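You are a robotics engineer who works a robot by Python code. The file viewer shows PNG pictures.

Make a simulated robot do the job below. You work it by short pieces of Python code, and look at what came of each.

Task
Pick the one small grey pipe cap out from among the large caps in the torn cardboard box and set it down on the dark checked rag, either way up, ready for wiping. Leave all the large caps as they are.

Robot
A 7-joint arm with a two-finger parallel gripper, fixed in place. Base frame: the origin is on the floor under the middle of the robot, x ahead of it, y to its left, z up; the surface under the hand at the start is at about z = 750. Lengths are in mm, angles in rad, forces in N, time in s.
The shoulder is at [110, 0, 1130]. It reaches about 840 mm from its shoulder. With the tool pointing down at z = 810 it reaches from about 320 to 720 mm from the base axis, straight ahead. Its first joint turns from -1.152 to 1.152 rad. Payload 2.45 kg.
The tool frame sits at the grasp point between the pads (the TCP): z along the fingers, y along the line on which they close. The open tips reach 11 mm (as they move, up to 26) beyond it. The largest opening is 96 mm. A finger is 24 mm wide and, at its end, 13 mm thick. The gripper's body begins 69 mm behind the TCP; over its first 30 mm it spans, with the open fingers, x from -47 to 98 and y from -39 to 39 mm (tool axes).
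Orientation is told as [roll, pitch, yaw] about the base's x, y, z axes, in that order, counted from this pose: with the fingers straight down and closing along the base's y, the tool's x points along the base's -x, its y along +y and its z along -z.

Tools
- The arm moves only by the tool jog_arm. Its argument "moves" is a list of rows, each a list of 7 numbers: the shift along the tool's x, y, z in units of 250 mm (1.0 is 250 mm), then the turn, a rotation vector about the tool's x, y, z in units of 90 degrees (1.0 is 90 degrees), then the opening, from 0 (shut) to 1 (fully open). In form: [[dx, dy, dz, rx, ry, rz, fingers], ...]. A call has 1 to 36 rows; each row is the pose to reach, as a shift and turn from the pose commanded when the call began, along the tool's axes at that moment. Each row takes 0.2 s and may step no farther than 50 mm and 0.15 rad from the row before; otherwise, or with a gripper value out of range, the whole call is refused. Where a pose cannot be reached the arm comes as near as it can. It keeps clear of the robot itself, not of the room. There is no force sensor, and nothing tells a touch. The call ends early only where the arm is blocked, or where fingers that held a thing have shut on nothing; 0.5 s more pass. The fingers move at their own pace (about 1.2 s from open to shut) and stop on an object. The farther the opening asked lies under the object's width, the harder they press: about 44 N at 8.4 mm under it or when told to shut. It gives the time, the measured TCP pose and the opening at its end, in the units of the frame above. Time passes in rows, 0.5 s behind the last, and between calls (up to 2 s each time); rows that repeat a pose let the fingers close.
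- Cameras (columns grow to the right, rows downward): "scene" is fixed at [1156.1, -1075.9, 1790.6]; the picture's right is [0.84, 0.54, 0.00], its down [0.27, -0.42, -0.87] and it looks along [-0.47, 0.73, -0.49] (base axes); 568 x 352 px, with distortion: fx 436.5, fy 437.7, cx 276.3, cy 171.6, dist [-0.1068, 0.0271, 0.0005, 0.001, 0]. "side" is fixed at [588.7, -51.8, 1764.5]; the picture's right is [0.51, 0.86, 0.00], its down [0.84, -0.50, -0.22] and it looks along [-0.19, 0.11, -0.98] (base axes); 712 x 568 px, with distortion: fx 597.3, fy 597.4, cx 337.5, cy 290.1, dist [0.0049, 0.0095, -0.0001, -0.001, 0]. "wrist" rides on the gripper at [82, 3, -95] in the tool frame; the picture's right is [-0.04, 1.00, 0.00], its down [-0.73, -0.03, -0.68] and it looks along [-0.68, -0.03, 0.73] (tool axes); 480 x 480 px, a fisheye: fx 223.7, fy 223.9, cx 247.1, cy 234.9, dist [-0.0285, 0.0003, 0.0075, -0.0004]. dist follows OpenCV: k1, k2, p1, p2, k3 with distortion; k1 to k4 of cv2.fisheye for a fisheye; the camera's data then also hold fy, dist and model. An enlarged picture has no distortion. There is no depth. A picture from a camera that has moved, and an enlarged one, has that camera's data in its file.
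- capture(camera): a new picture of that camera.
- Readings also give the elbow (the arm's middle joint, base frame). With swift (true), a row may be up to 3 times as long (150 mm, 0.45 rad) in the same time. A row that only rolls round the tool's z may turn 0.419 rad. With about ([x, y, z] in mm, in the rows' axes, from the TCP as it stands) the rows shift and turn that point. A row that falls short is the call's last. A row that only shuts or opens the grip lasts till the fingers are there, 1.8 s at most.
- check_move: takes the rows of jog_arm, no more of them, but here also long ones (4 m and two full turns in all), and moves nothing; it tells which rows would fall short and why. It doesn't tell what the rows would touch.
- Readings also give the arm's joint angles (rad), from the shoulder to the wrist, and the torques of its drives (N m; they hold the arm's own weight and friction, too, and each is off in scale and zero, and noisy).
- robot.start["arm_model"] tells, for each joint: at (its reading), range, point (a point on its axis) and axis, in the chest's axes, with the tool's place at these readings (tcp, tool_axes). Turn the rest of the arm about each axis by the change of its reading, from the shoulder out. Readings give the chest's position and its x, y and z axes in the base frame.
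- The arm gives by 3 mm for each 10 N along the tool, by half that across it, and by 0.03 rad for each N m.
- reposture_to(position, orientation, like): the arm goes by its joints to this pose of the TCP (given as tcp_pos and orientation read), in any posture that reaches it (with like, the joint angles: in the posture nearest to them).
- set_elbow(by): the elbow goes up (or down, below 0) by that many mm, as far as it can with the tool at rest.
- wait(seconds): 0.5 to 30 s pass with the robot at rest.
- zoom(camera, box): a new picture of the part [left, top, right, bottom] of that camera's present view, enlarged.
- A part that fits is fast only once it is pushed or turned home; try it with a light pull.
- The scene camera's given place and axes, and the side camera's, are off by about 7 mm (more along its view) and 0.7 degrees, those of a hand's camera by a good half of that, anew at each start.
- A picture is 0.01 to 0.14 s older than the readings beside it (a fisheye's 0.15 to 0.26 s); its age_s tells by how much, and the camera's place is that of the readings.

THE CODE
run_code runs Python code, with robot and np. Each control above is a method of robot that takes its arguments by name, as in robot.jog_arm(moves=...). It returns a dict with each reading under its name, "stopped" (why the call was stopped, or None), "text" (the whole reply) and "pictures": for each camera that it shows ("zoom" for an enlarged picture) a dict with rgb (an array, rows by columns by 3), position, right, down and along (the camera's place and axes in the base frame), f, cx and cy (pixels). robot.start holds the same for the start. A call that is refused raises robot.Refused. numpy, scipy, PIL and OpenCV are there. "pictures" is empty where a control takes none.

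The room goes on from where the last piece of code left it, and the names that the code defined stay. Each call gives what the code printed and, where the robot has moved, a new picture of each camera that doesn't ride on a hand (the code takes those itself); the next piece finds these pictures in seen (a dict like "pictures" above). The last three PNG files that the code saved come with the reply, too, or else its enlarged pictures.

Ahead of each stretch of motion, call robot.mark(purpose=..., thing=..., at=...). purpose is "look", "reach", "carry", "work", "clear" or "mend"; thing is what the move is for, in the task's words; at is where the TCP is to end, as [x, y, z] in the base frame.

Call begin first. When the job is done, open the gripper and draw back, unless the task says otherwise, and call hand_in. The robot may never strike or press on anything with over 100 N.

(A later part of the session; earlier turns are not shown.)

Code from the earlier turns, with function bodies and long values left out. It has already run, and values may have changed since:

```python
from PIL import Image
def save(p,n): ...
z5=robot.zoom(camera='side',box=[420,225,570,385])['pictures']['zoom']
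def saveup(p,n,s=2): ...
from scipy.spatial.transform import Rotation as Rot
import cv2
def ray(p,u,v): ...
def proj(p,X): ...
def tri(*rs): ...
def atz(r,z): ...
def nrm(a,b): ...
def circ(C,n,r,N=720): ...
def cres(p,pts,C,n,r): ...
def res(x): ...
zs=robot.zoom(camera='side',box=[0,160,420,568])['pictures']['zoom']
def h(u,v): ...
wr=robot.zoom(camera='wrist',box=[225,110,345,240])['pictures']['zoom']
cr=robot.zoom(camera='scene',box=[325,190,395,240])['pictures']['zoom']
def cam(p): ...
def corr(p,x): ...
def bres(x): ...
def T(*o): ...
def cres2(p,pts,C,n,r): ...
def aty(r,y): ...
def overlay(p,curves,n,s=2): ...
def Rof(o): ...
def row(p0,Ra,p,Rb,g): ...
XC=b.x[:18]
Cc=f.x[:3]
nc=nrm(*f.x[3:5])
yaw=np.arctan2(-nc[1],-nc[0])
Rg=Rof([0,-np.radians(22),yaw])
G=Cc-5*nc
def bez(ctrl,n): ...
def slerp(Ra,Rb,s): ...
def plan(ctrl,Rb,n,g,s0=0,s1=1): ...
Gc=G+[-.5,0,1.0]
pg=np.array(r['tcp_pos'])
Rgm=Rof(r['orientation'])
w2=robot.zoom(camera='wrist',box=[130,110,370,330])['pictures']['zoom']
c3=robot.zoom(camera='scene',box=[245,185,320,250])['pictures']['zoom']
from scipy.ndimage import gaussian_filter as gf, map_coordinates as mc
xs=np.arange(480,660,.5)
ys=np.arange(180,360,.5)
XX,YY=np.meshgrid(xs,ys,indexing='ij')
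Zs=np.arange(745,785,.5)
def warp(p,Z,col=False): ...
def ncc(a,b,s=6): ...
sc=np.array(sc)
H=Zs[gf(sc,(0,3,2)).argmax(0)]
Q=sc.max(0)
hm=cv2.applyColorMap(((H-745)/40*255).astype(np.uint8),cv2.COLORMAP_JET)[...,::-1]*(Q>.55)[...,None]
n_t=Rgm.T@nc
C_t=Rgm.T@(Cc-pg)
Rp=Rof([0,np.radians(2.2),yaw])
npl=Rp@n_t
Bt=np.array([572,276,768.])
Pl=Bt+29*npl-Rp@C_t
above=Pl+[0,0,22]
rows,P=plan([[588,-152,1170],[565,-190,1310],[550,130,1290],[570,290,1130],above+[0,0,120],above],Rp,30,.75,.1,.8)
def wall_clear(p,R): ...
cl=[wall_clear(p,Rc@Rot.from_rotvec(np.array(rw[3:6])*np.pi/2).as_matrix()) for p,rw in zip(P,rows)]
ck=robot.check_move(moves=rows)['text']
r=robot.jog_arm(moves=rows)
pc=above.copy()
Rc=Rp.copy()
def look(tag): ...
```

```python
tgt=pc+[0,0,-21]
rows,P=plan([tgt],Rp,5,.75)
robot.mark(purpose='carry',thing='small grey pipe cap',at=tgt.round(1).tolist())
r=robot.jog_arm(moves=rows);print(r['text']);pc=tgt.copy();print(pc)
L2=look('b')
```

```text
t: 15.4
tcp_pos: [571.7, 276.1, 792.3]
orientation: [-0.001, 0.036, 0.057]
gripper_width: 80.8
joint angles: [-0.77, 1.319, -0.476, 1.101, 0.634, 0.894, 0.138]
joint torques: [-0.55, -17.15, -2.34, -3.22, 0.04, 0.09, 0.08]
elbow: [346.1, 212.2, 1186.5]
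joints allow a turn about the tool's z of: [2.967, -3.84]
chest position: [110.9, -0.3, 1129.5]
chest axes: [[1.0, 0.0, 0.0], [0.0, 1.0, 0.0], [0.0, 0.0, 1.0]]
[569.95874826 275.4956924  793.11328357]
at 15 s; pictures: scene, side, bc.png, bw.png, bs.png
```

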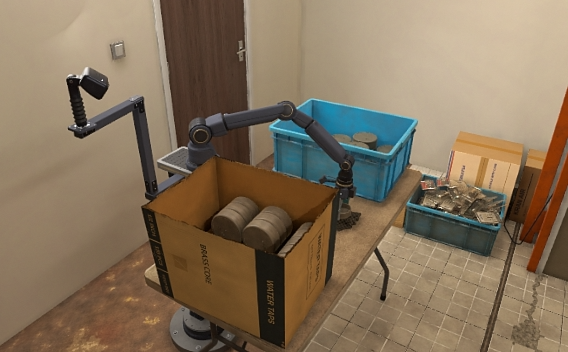

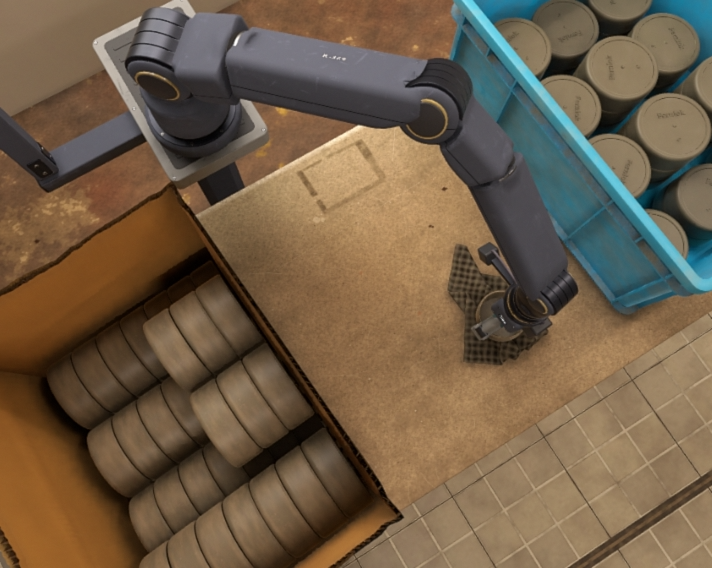

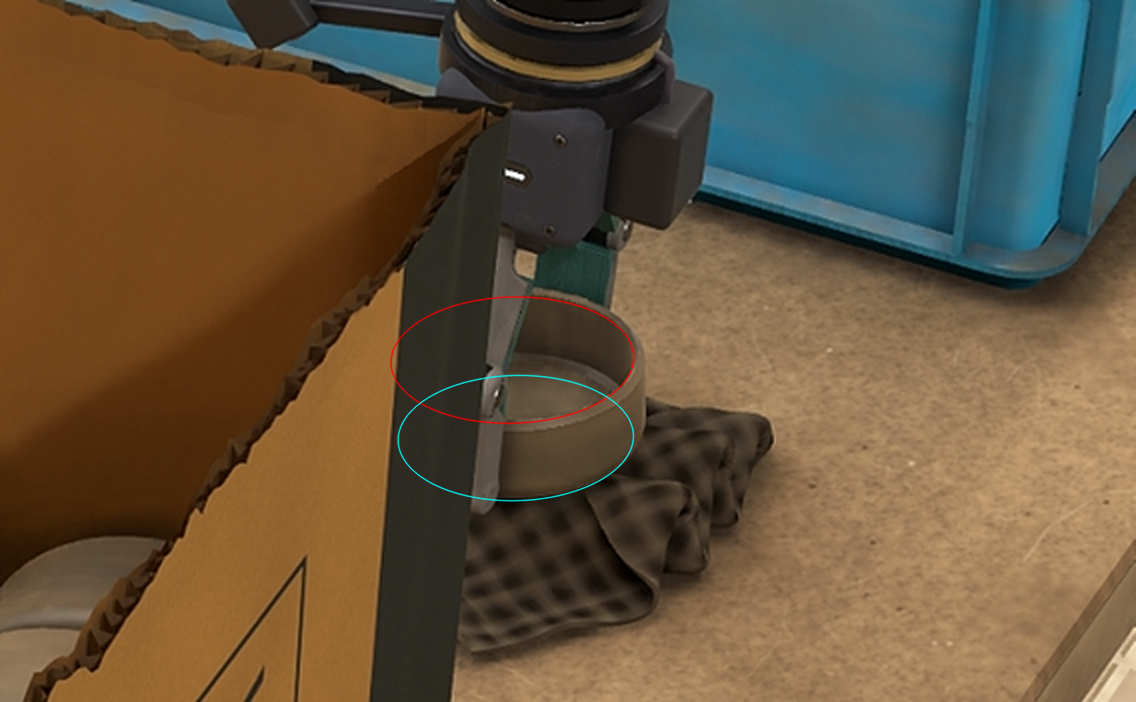

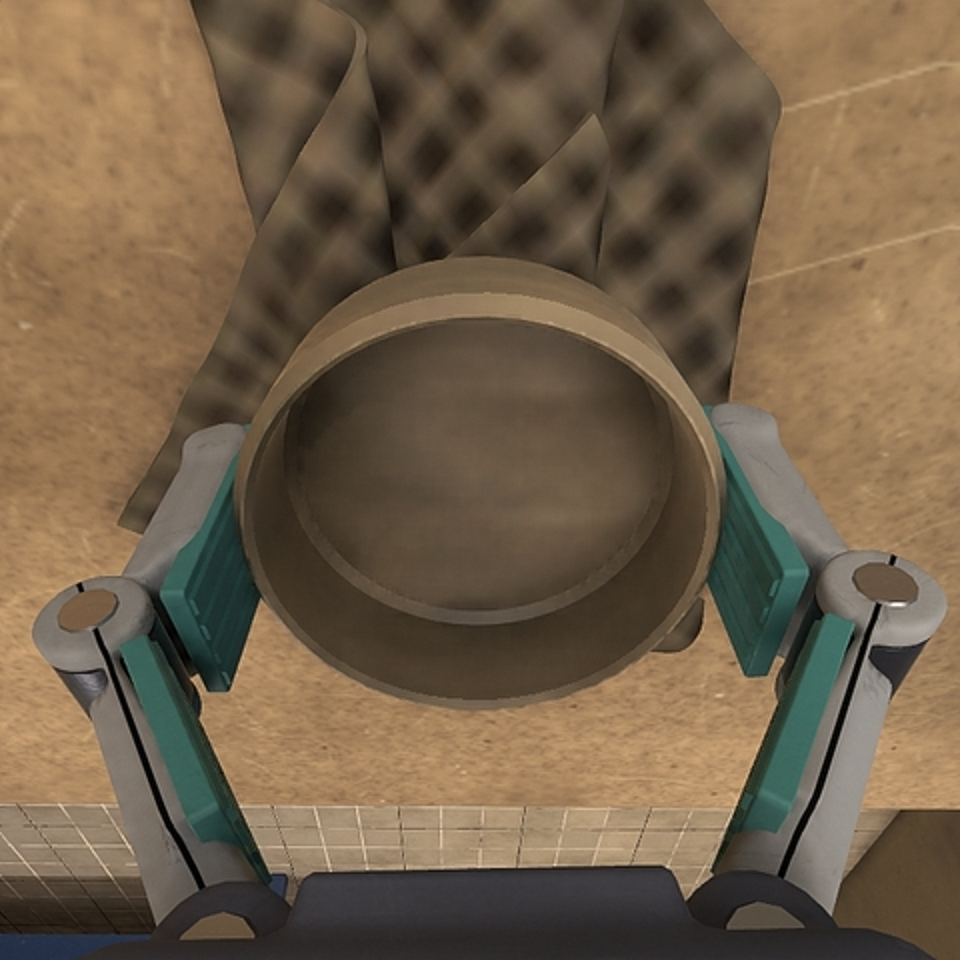

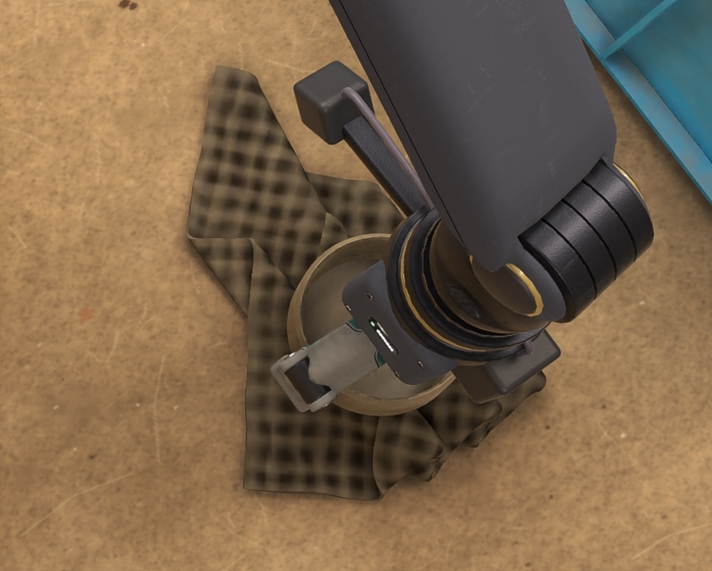

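```python
tgt=pc+[0,0,-5]
rows,P=plan([tgt],Rp,2,.75)
robot.mark(purpose='carry',thing='small grey pipe cap',at=tgt.round(1).tolist())
r=robot.jog_arm(moves=rows);print(r['text']);pc=tgt.copy();print(pc)
L3=look('c')
```

```text
t: 16.1
tcp_pos: [569.2, 274.8, 788.6]
orientation: [0.001, 0.036, 0.057]
gripper_width: 80.8
joint angles: [-0.771, 1.325, -0.473, 1.105, 0.635, 0.885, 0.136]
joint torques: [0.01, -16.26, -2.4, -3.58, -0.01, 0.13, 0.1]
elbow: [348.2, 212.9, 1185.6]
joints allow a turn about the tool's z of: [2.967, -3.84]
chest position: [110.9, -0.3, 1129.5]
chest axes: [[1.0, 0.0, 0.0], [0.0, 1.0, 0.0], [0.0, 0.0, 1.0]]
[569.95874826 275.4956924  788.11328357]
at 16 s; pictures: scene, side, cc.png, cw.png, cs.png
```

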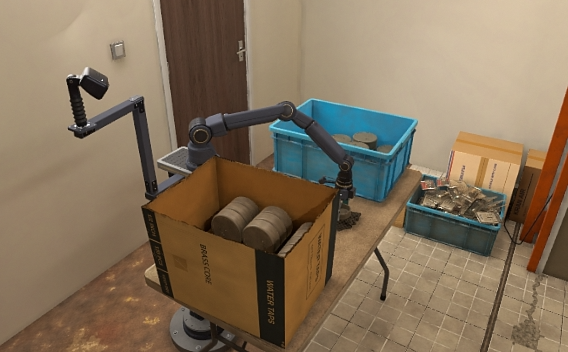

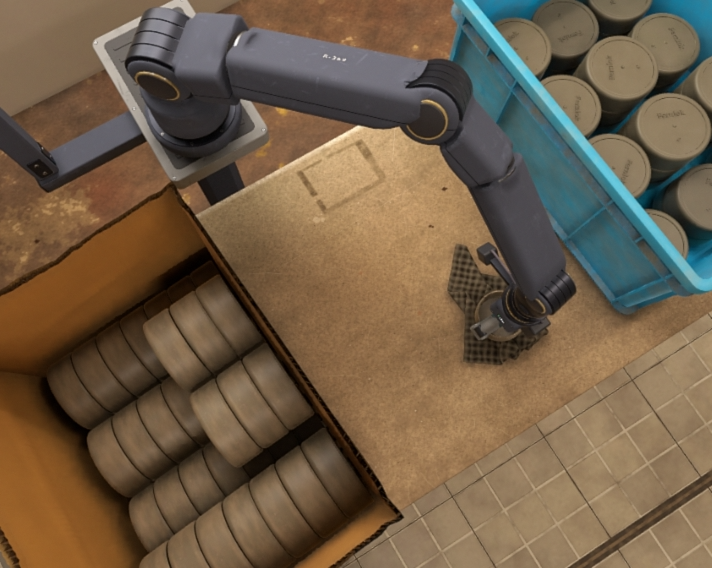

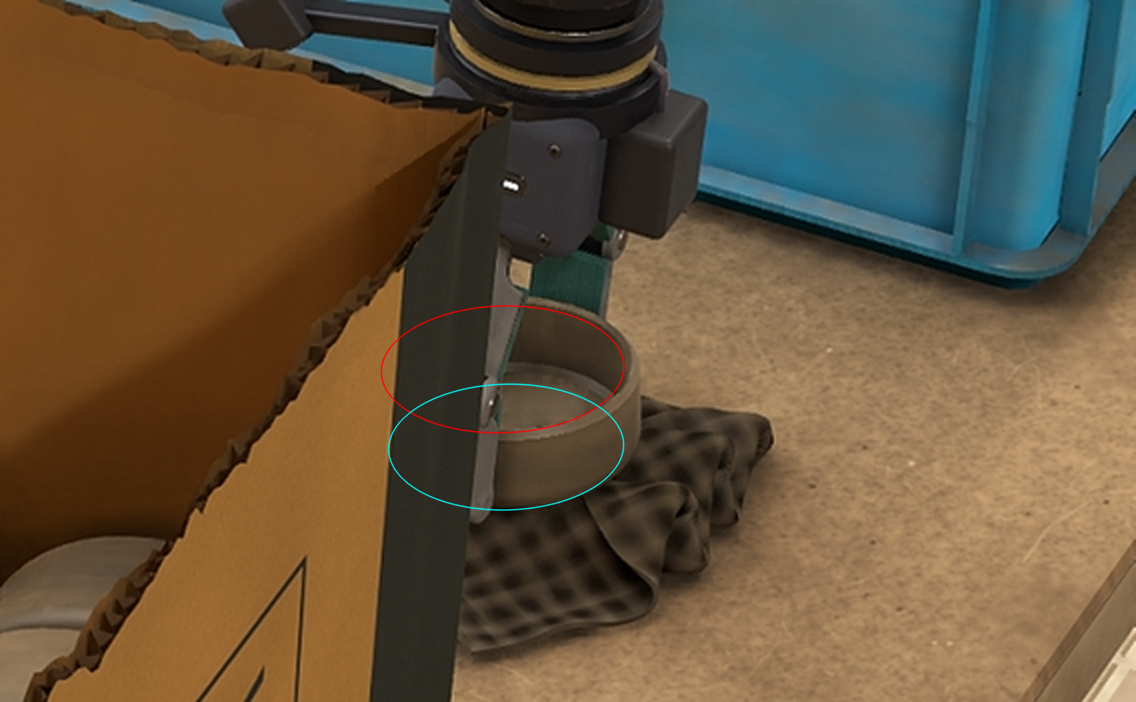

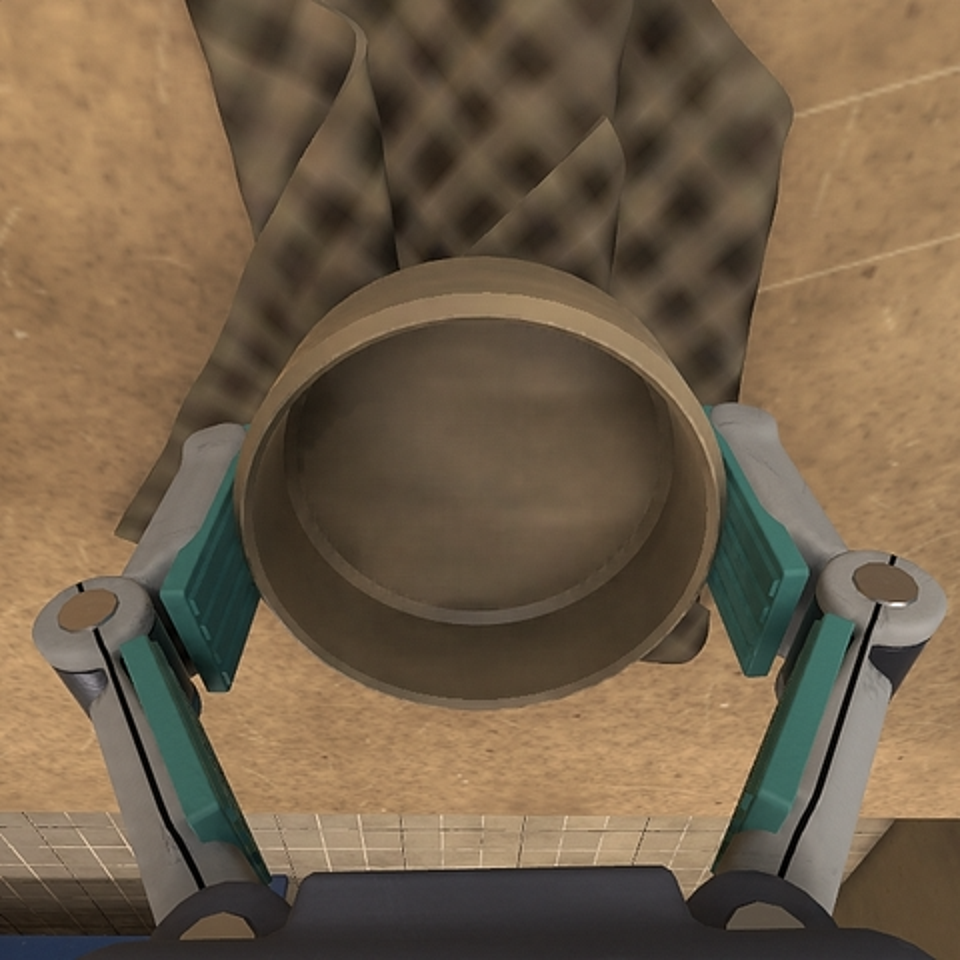

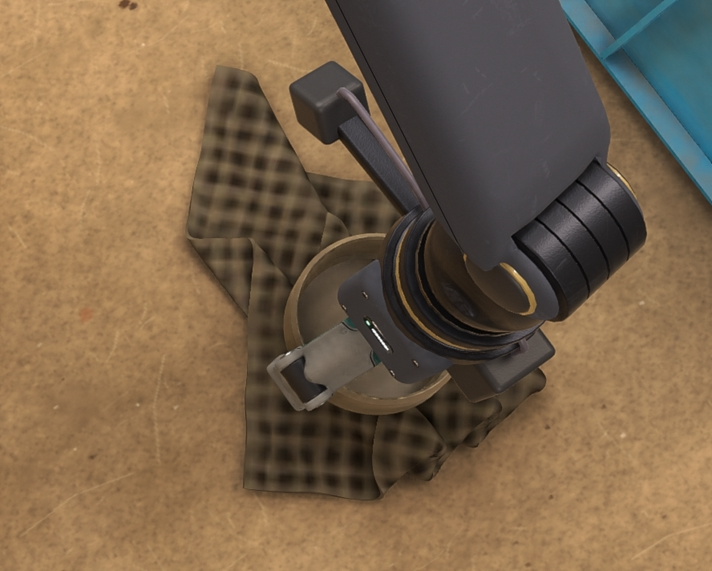

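```python
tgt=pc+[0,0,-6]
rows,P=plan([tgt],Rp,2,.75)
robot.mark(purpose='carry',thing='small grey pipe cap',at=tgt.round(1).tolist())
r=robot.jog_arm(moves=rows);print(r['text']);pc=tgt.copy();print(pc)
L4=look('d')
```

```text
t: 16.8
tcp_pos: [569.7, 275.5, 782.7]
orientation: [0.001, 0.036, 0.057]
gripper_width: 80.8
joint angles: [-0.766, 1.34, -0.469, 1.087, 0.635, 0.883, 0.14]
joint torques: [0.11, -16.52, -2.28, -3.29, 0.01, 0.06, 0.04]
elbow: [349.6, 213.1, 1180.5]
joints allow a turn about the tool's z of: [2.967, -3.84]
chest position: [110.9, -0.3, 1129.5]
chest axes: [[1.0, 0.0, 0.0], [0.0, 1.0, 0.0], [0.0, 0.0, 1.0]]
[569.95874826 275.4956924  782.11328357]
at 17 s; pictures: scene, side, dc.png, dw.png, ds.png
```

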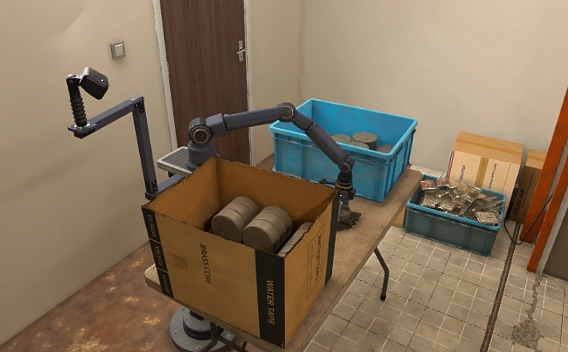

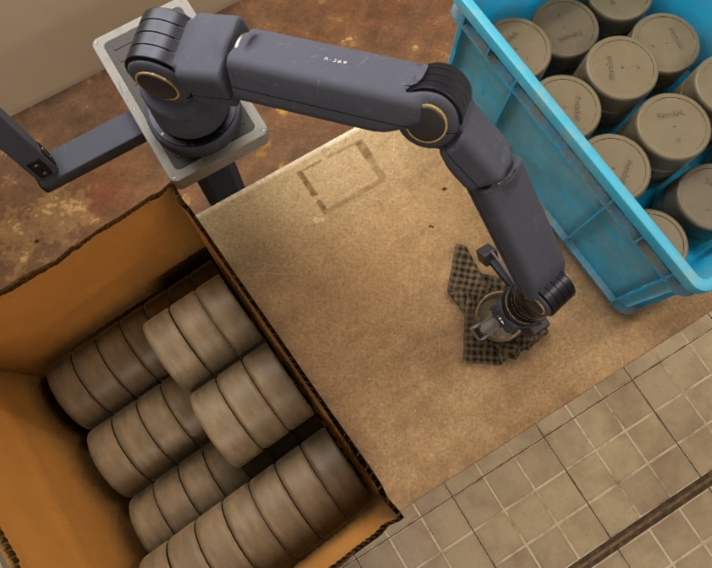

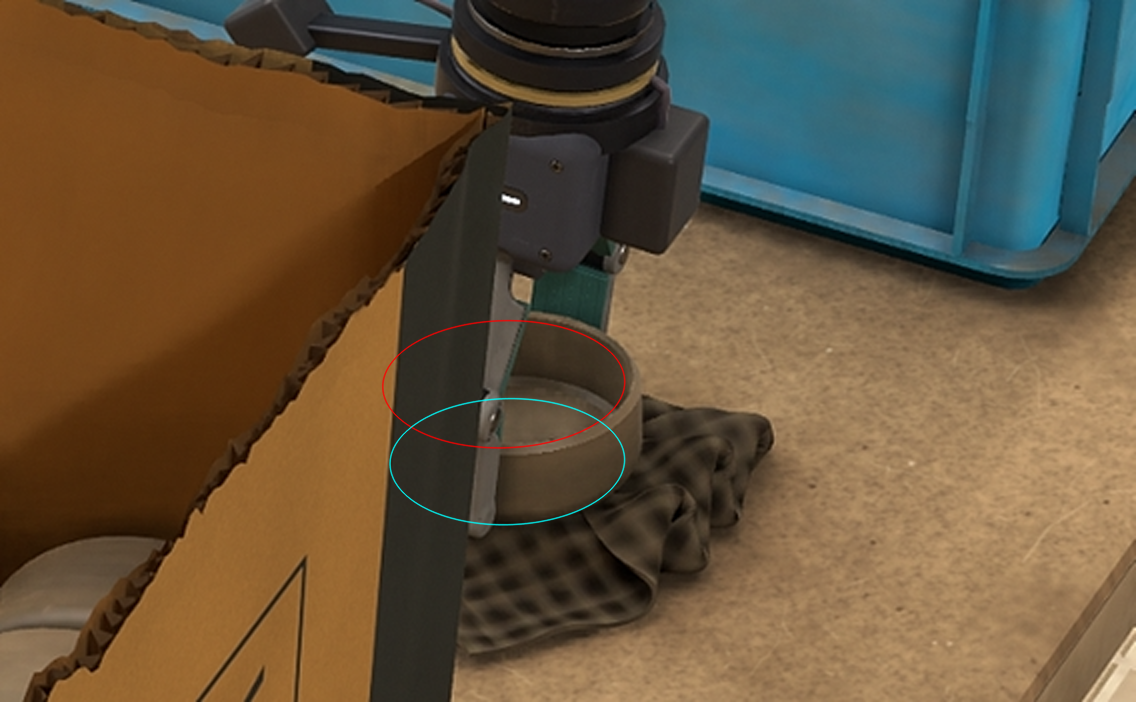

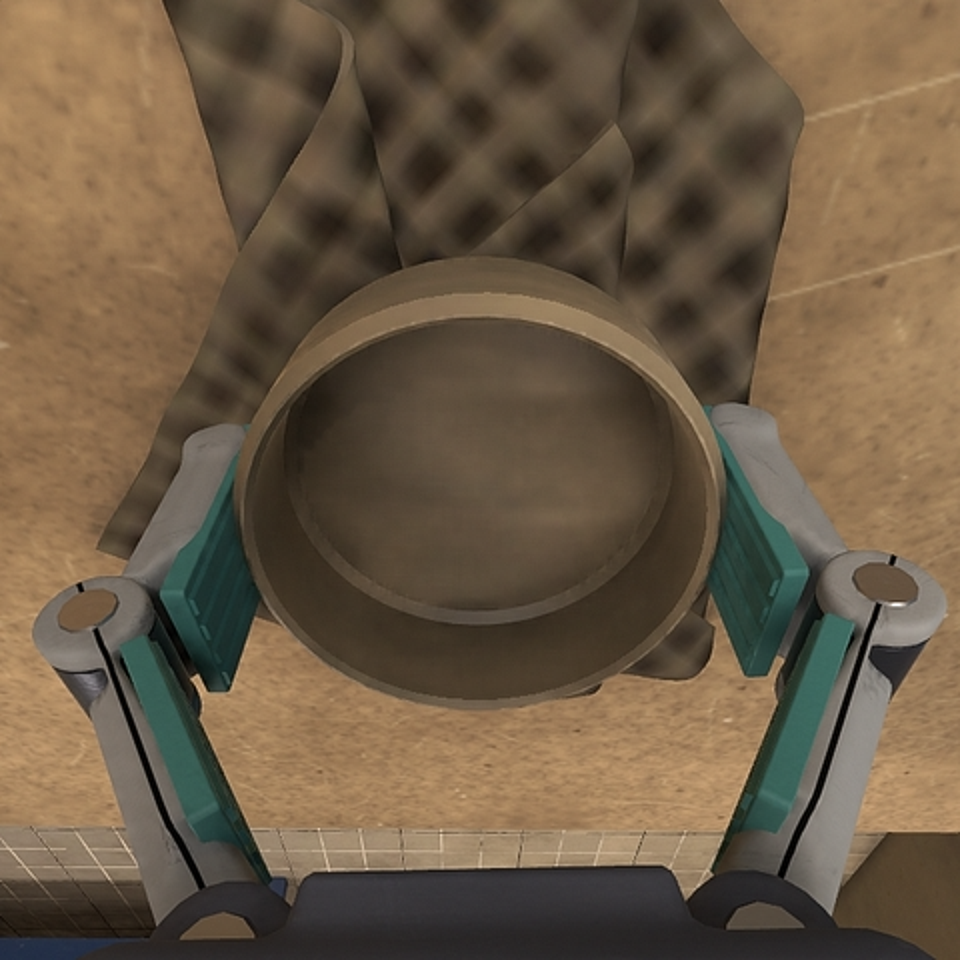

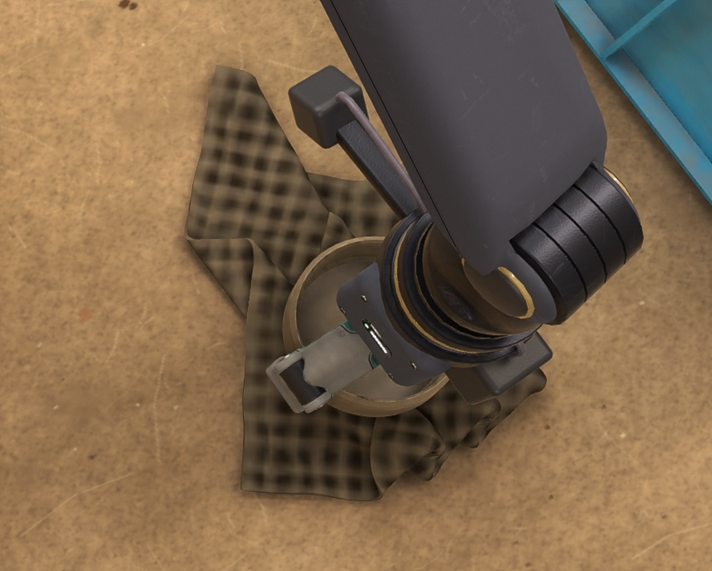

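```python
tgt=pc+[-35,-10,150]
rows,P=plan([pc+[2,0,80],tgt],Rp,8,1)
rows=[[0,0,0,0,0,0,1]]+rows
ck=robot.check_move(moves=rows)['text'];assert 'every row' in ck,ck
robot.mark(purpose='clear',thing='small grey pipe cap',at=tgt.round(1).tolist())
r=robot.jog_arm(moves=rows);print(r['text']);pc=tgt.copy()
saveup(robot.zoom(camera='scene',box=[315,180,375,235])['pictures']['zoom'],'ec.png')
saveup(robot.zoom(camera='wrist',box=[160,60,340,240])['pictures']['zoom'],'ew.png')
ze=robot.zoom(camera='side',box=[0,160,420,568])['pictures']['zoom']
Image.fromarray(np.hstack([zs['rgb'],ze['rgb']]).astype(np.uint8)).save('cmp.png')
```

```text
t: 19.6
tcp_pos: [533.5, 264.4, 931.7]
orientation: [0.0, 0.035, 0.058]
gripper_width: 95.7
joint angles: [-0.89, 0.935, -0.56, 1.417, 0.559, 0.983, 0.127]
joint torques: [0.18, -13.81, -2.58, -4.11, -0.05, 0.31, 0.11]
elbow: [293.6, 204.5, 1303.3]
joints allow a turn about the tool's z of: [2.967, -4.014]
chest position: [110.9, -0.3, 1129.5]
chest axes: [[1.0, 0.0, 0.0], [0.0, 1.0, 0.0], [0.0, 0.0, 1.0]]
at 20 s; pictures: scene, side, ec.png, ew.png, cmp.png
```

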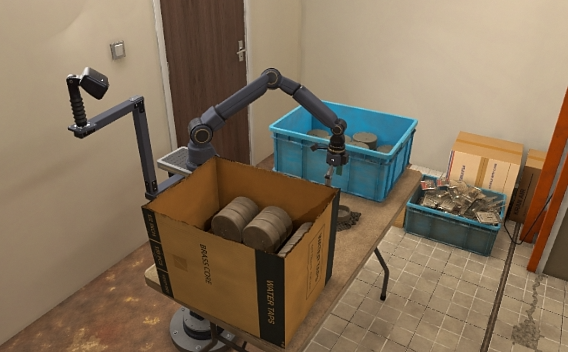

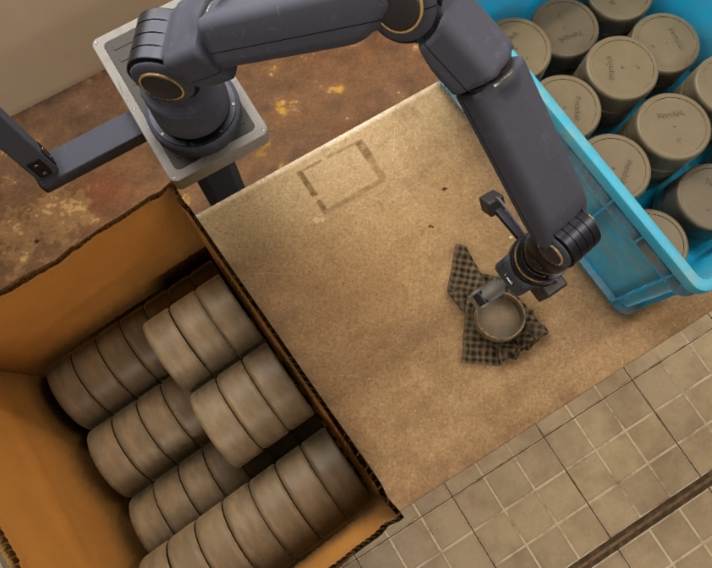

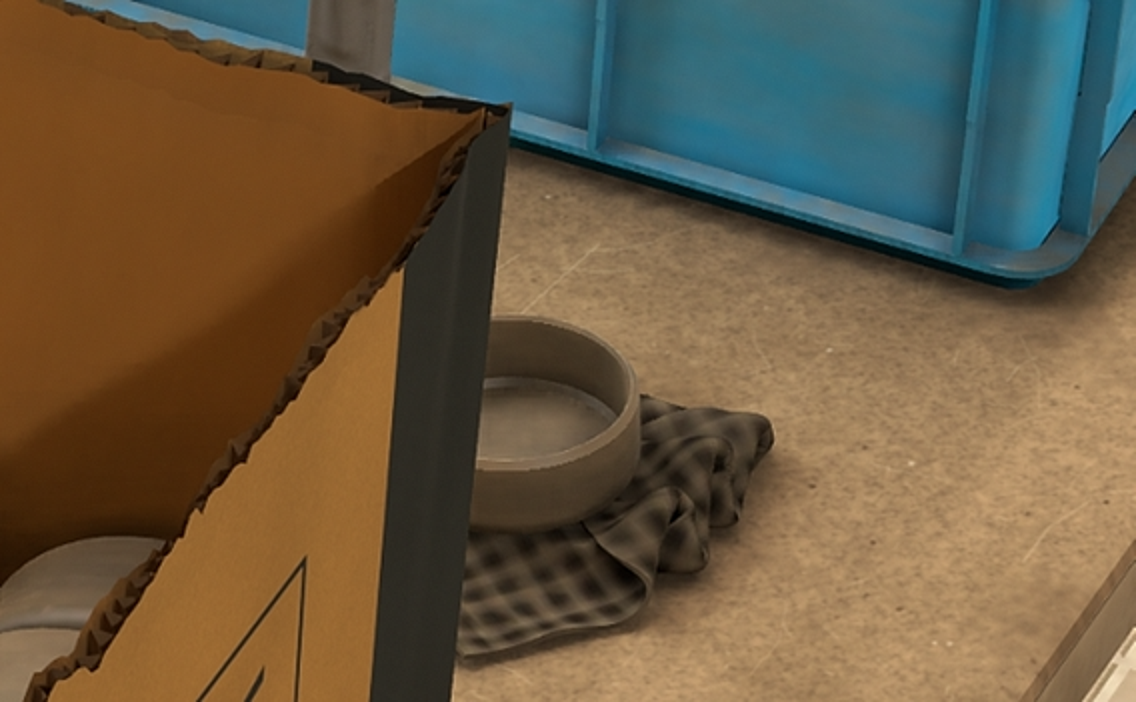

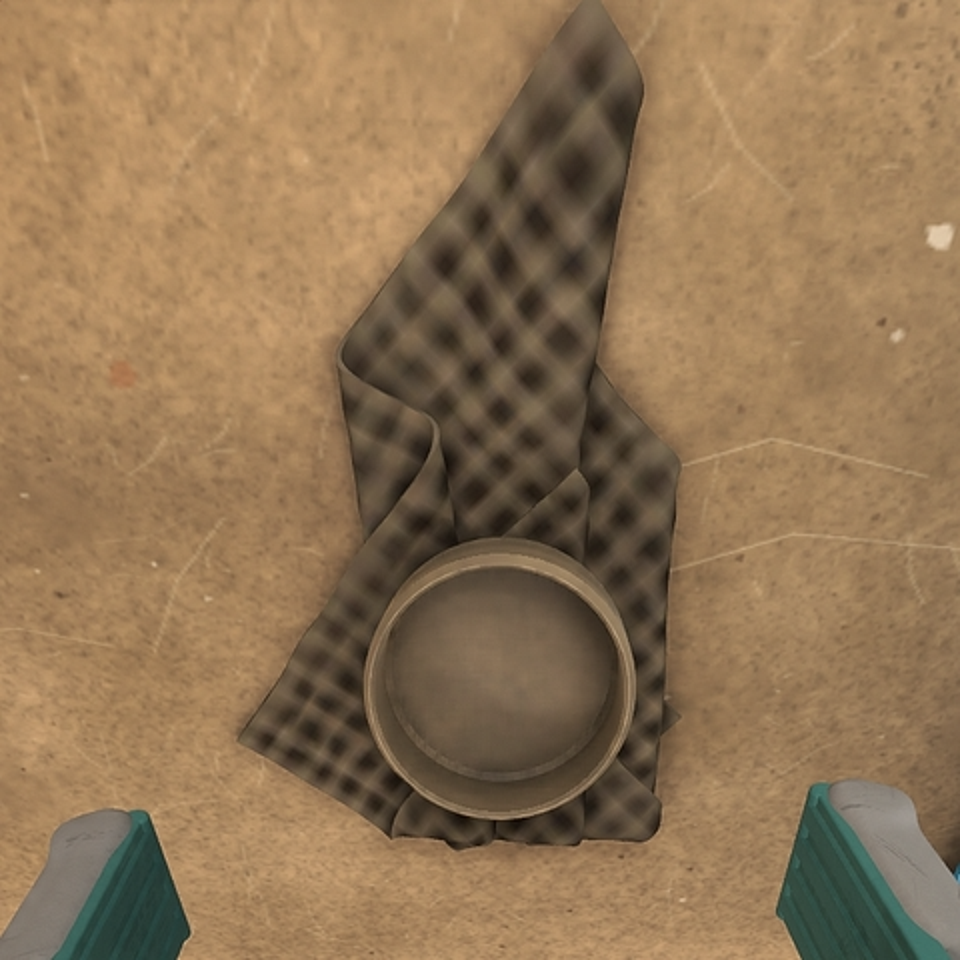

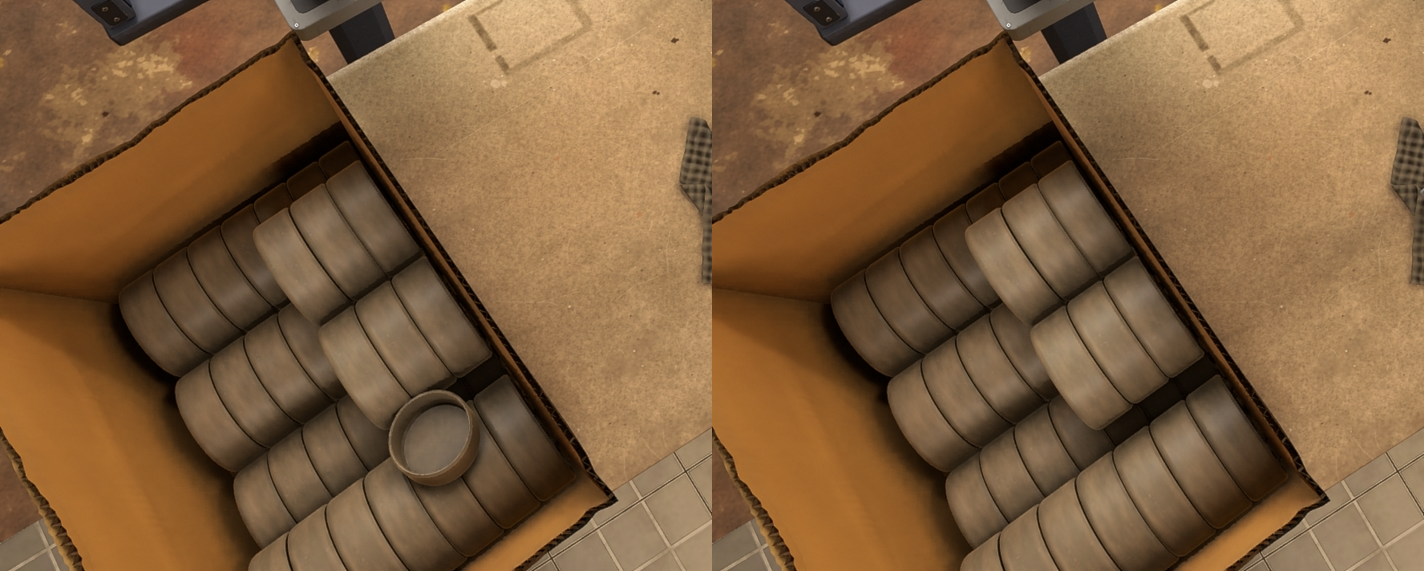

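Request:
hand_in()

```text
Handed in.
```

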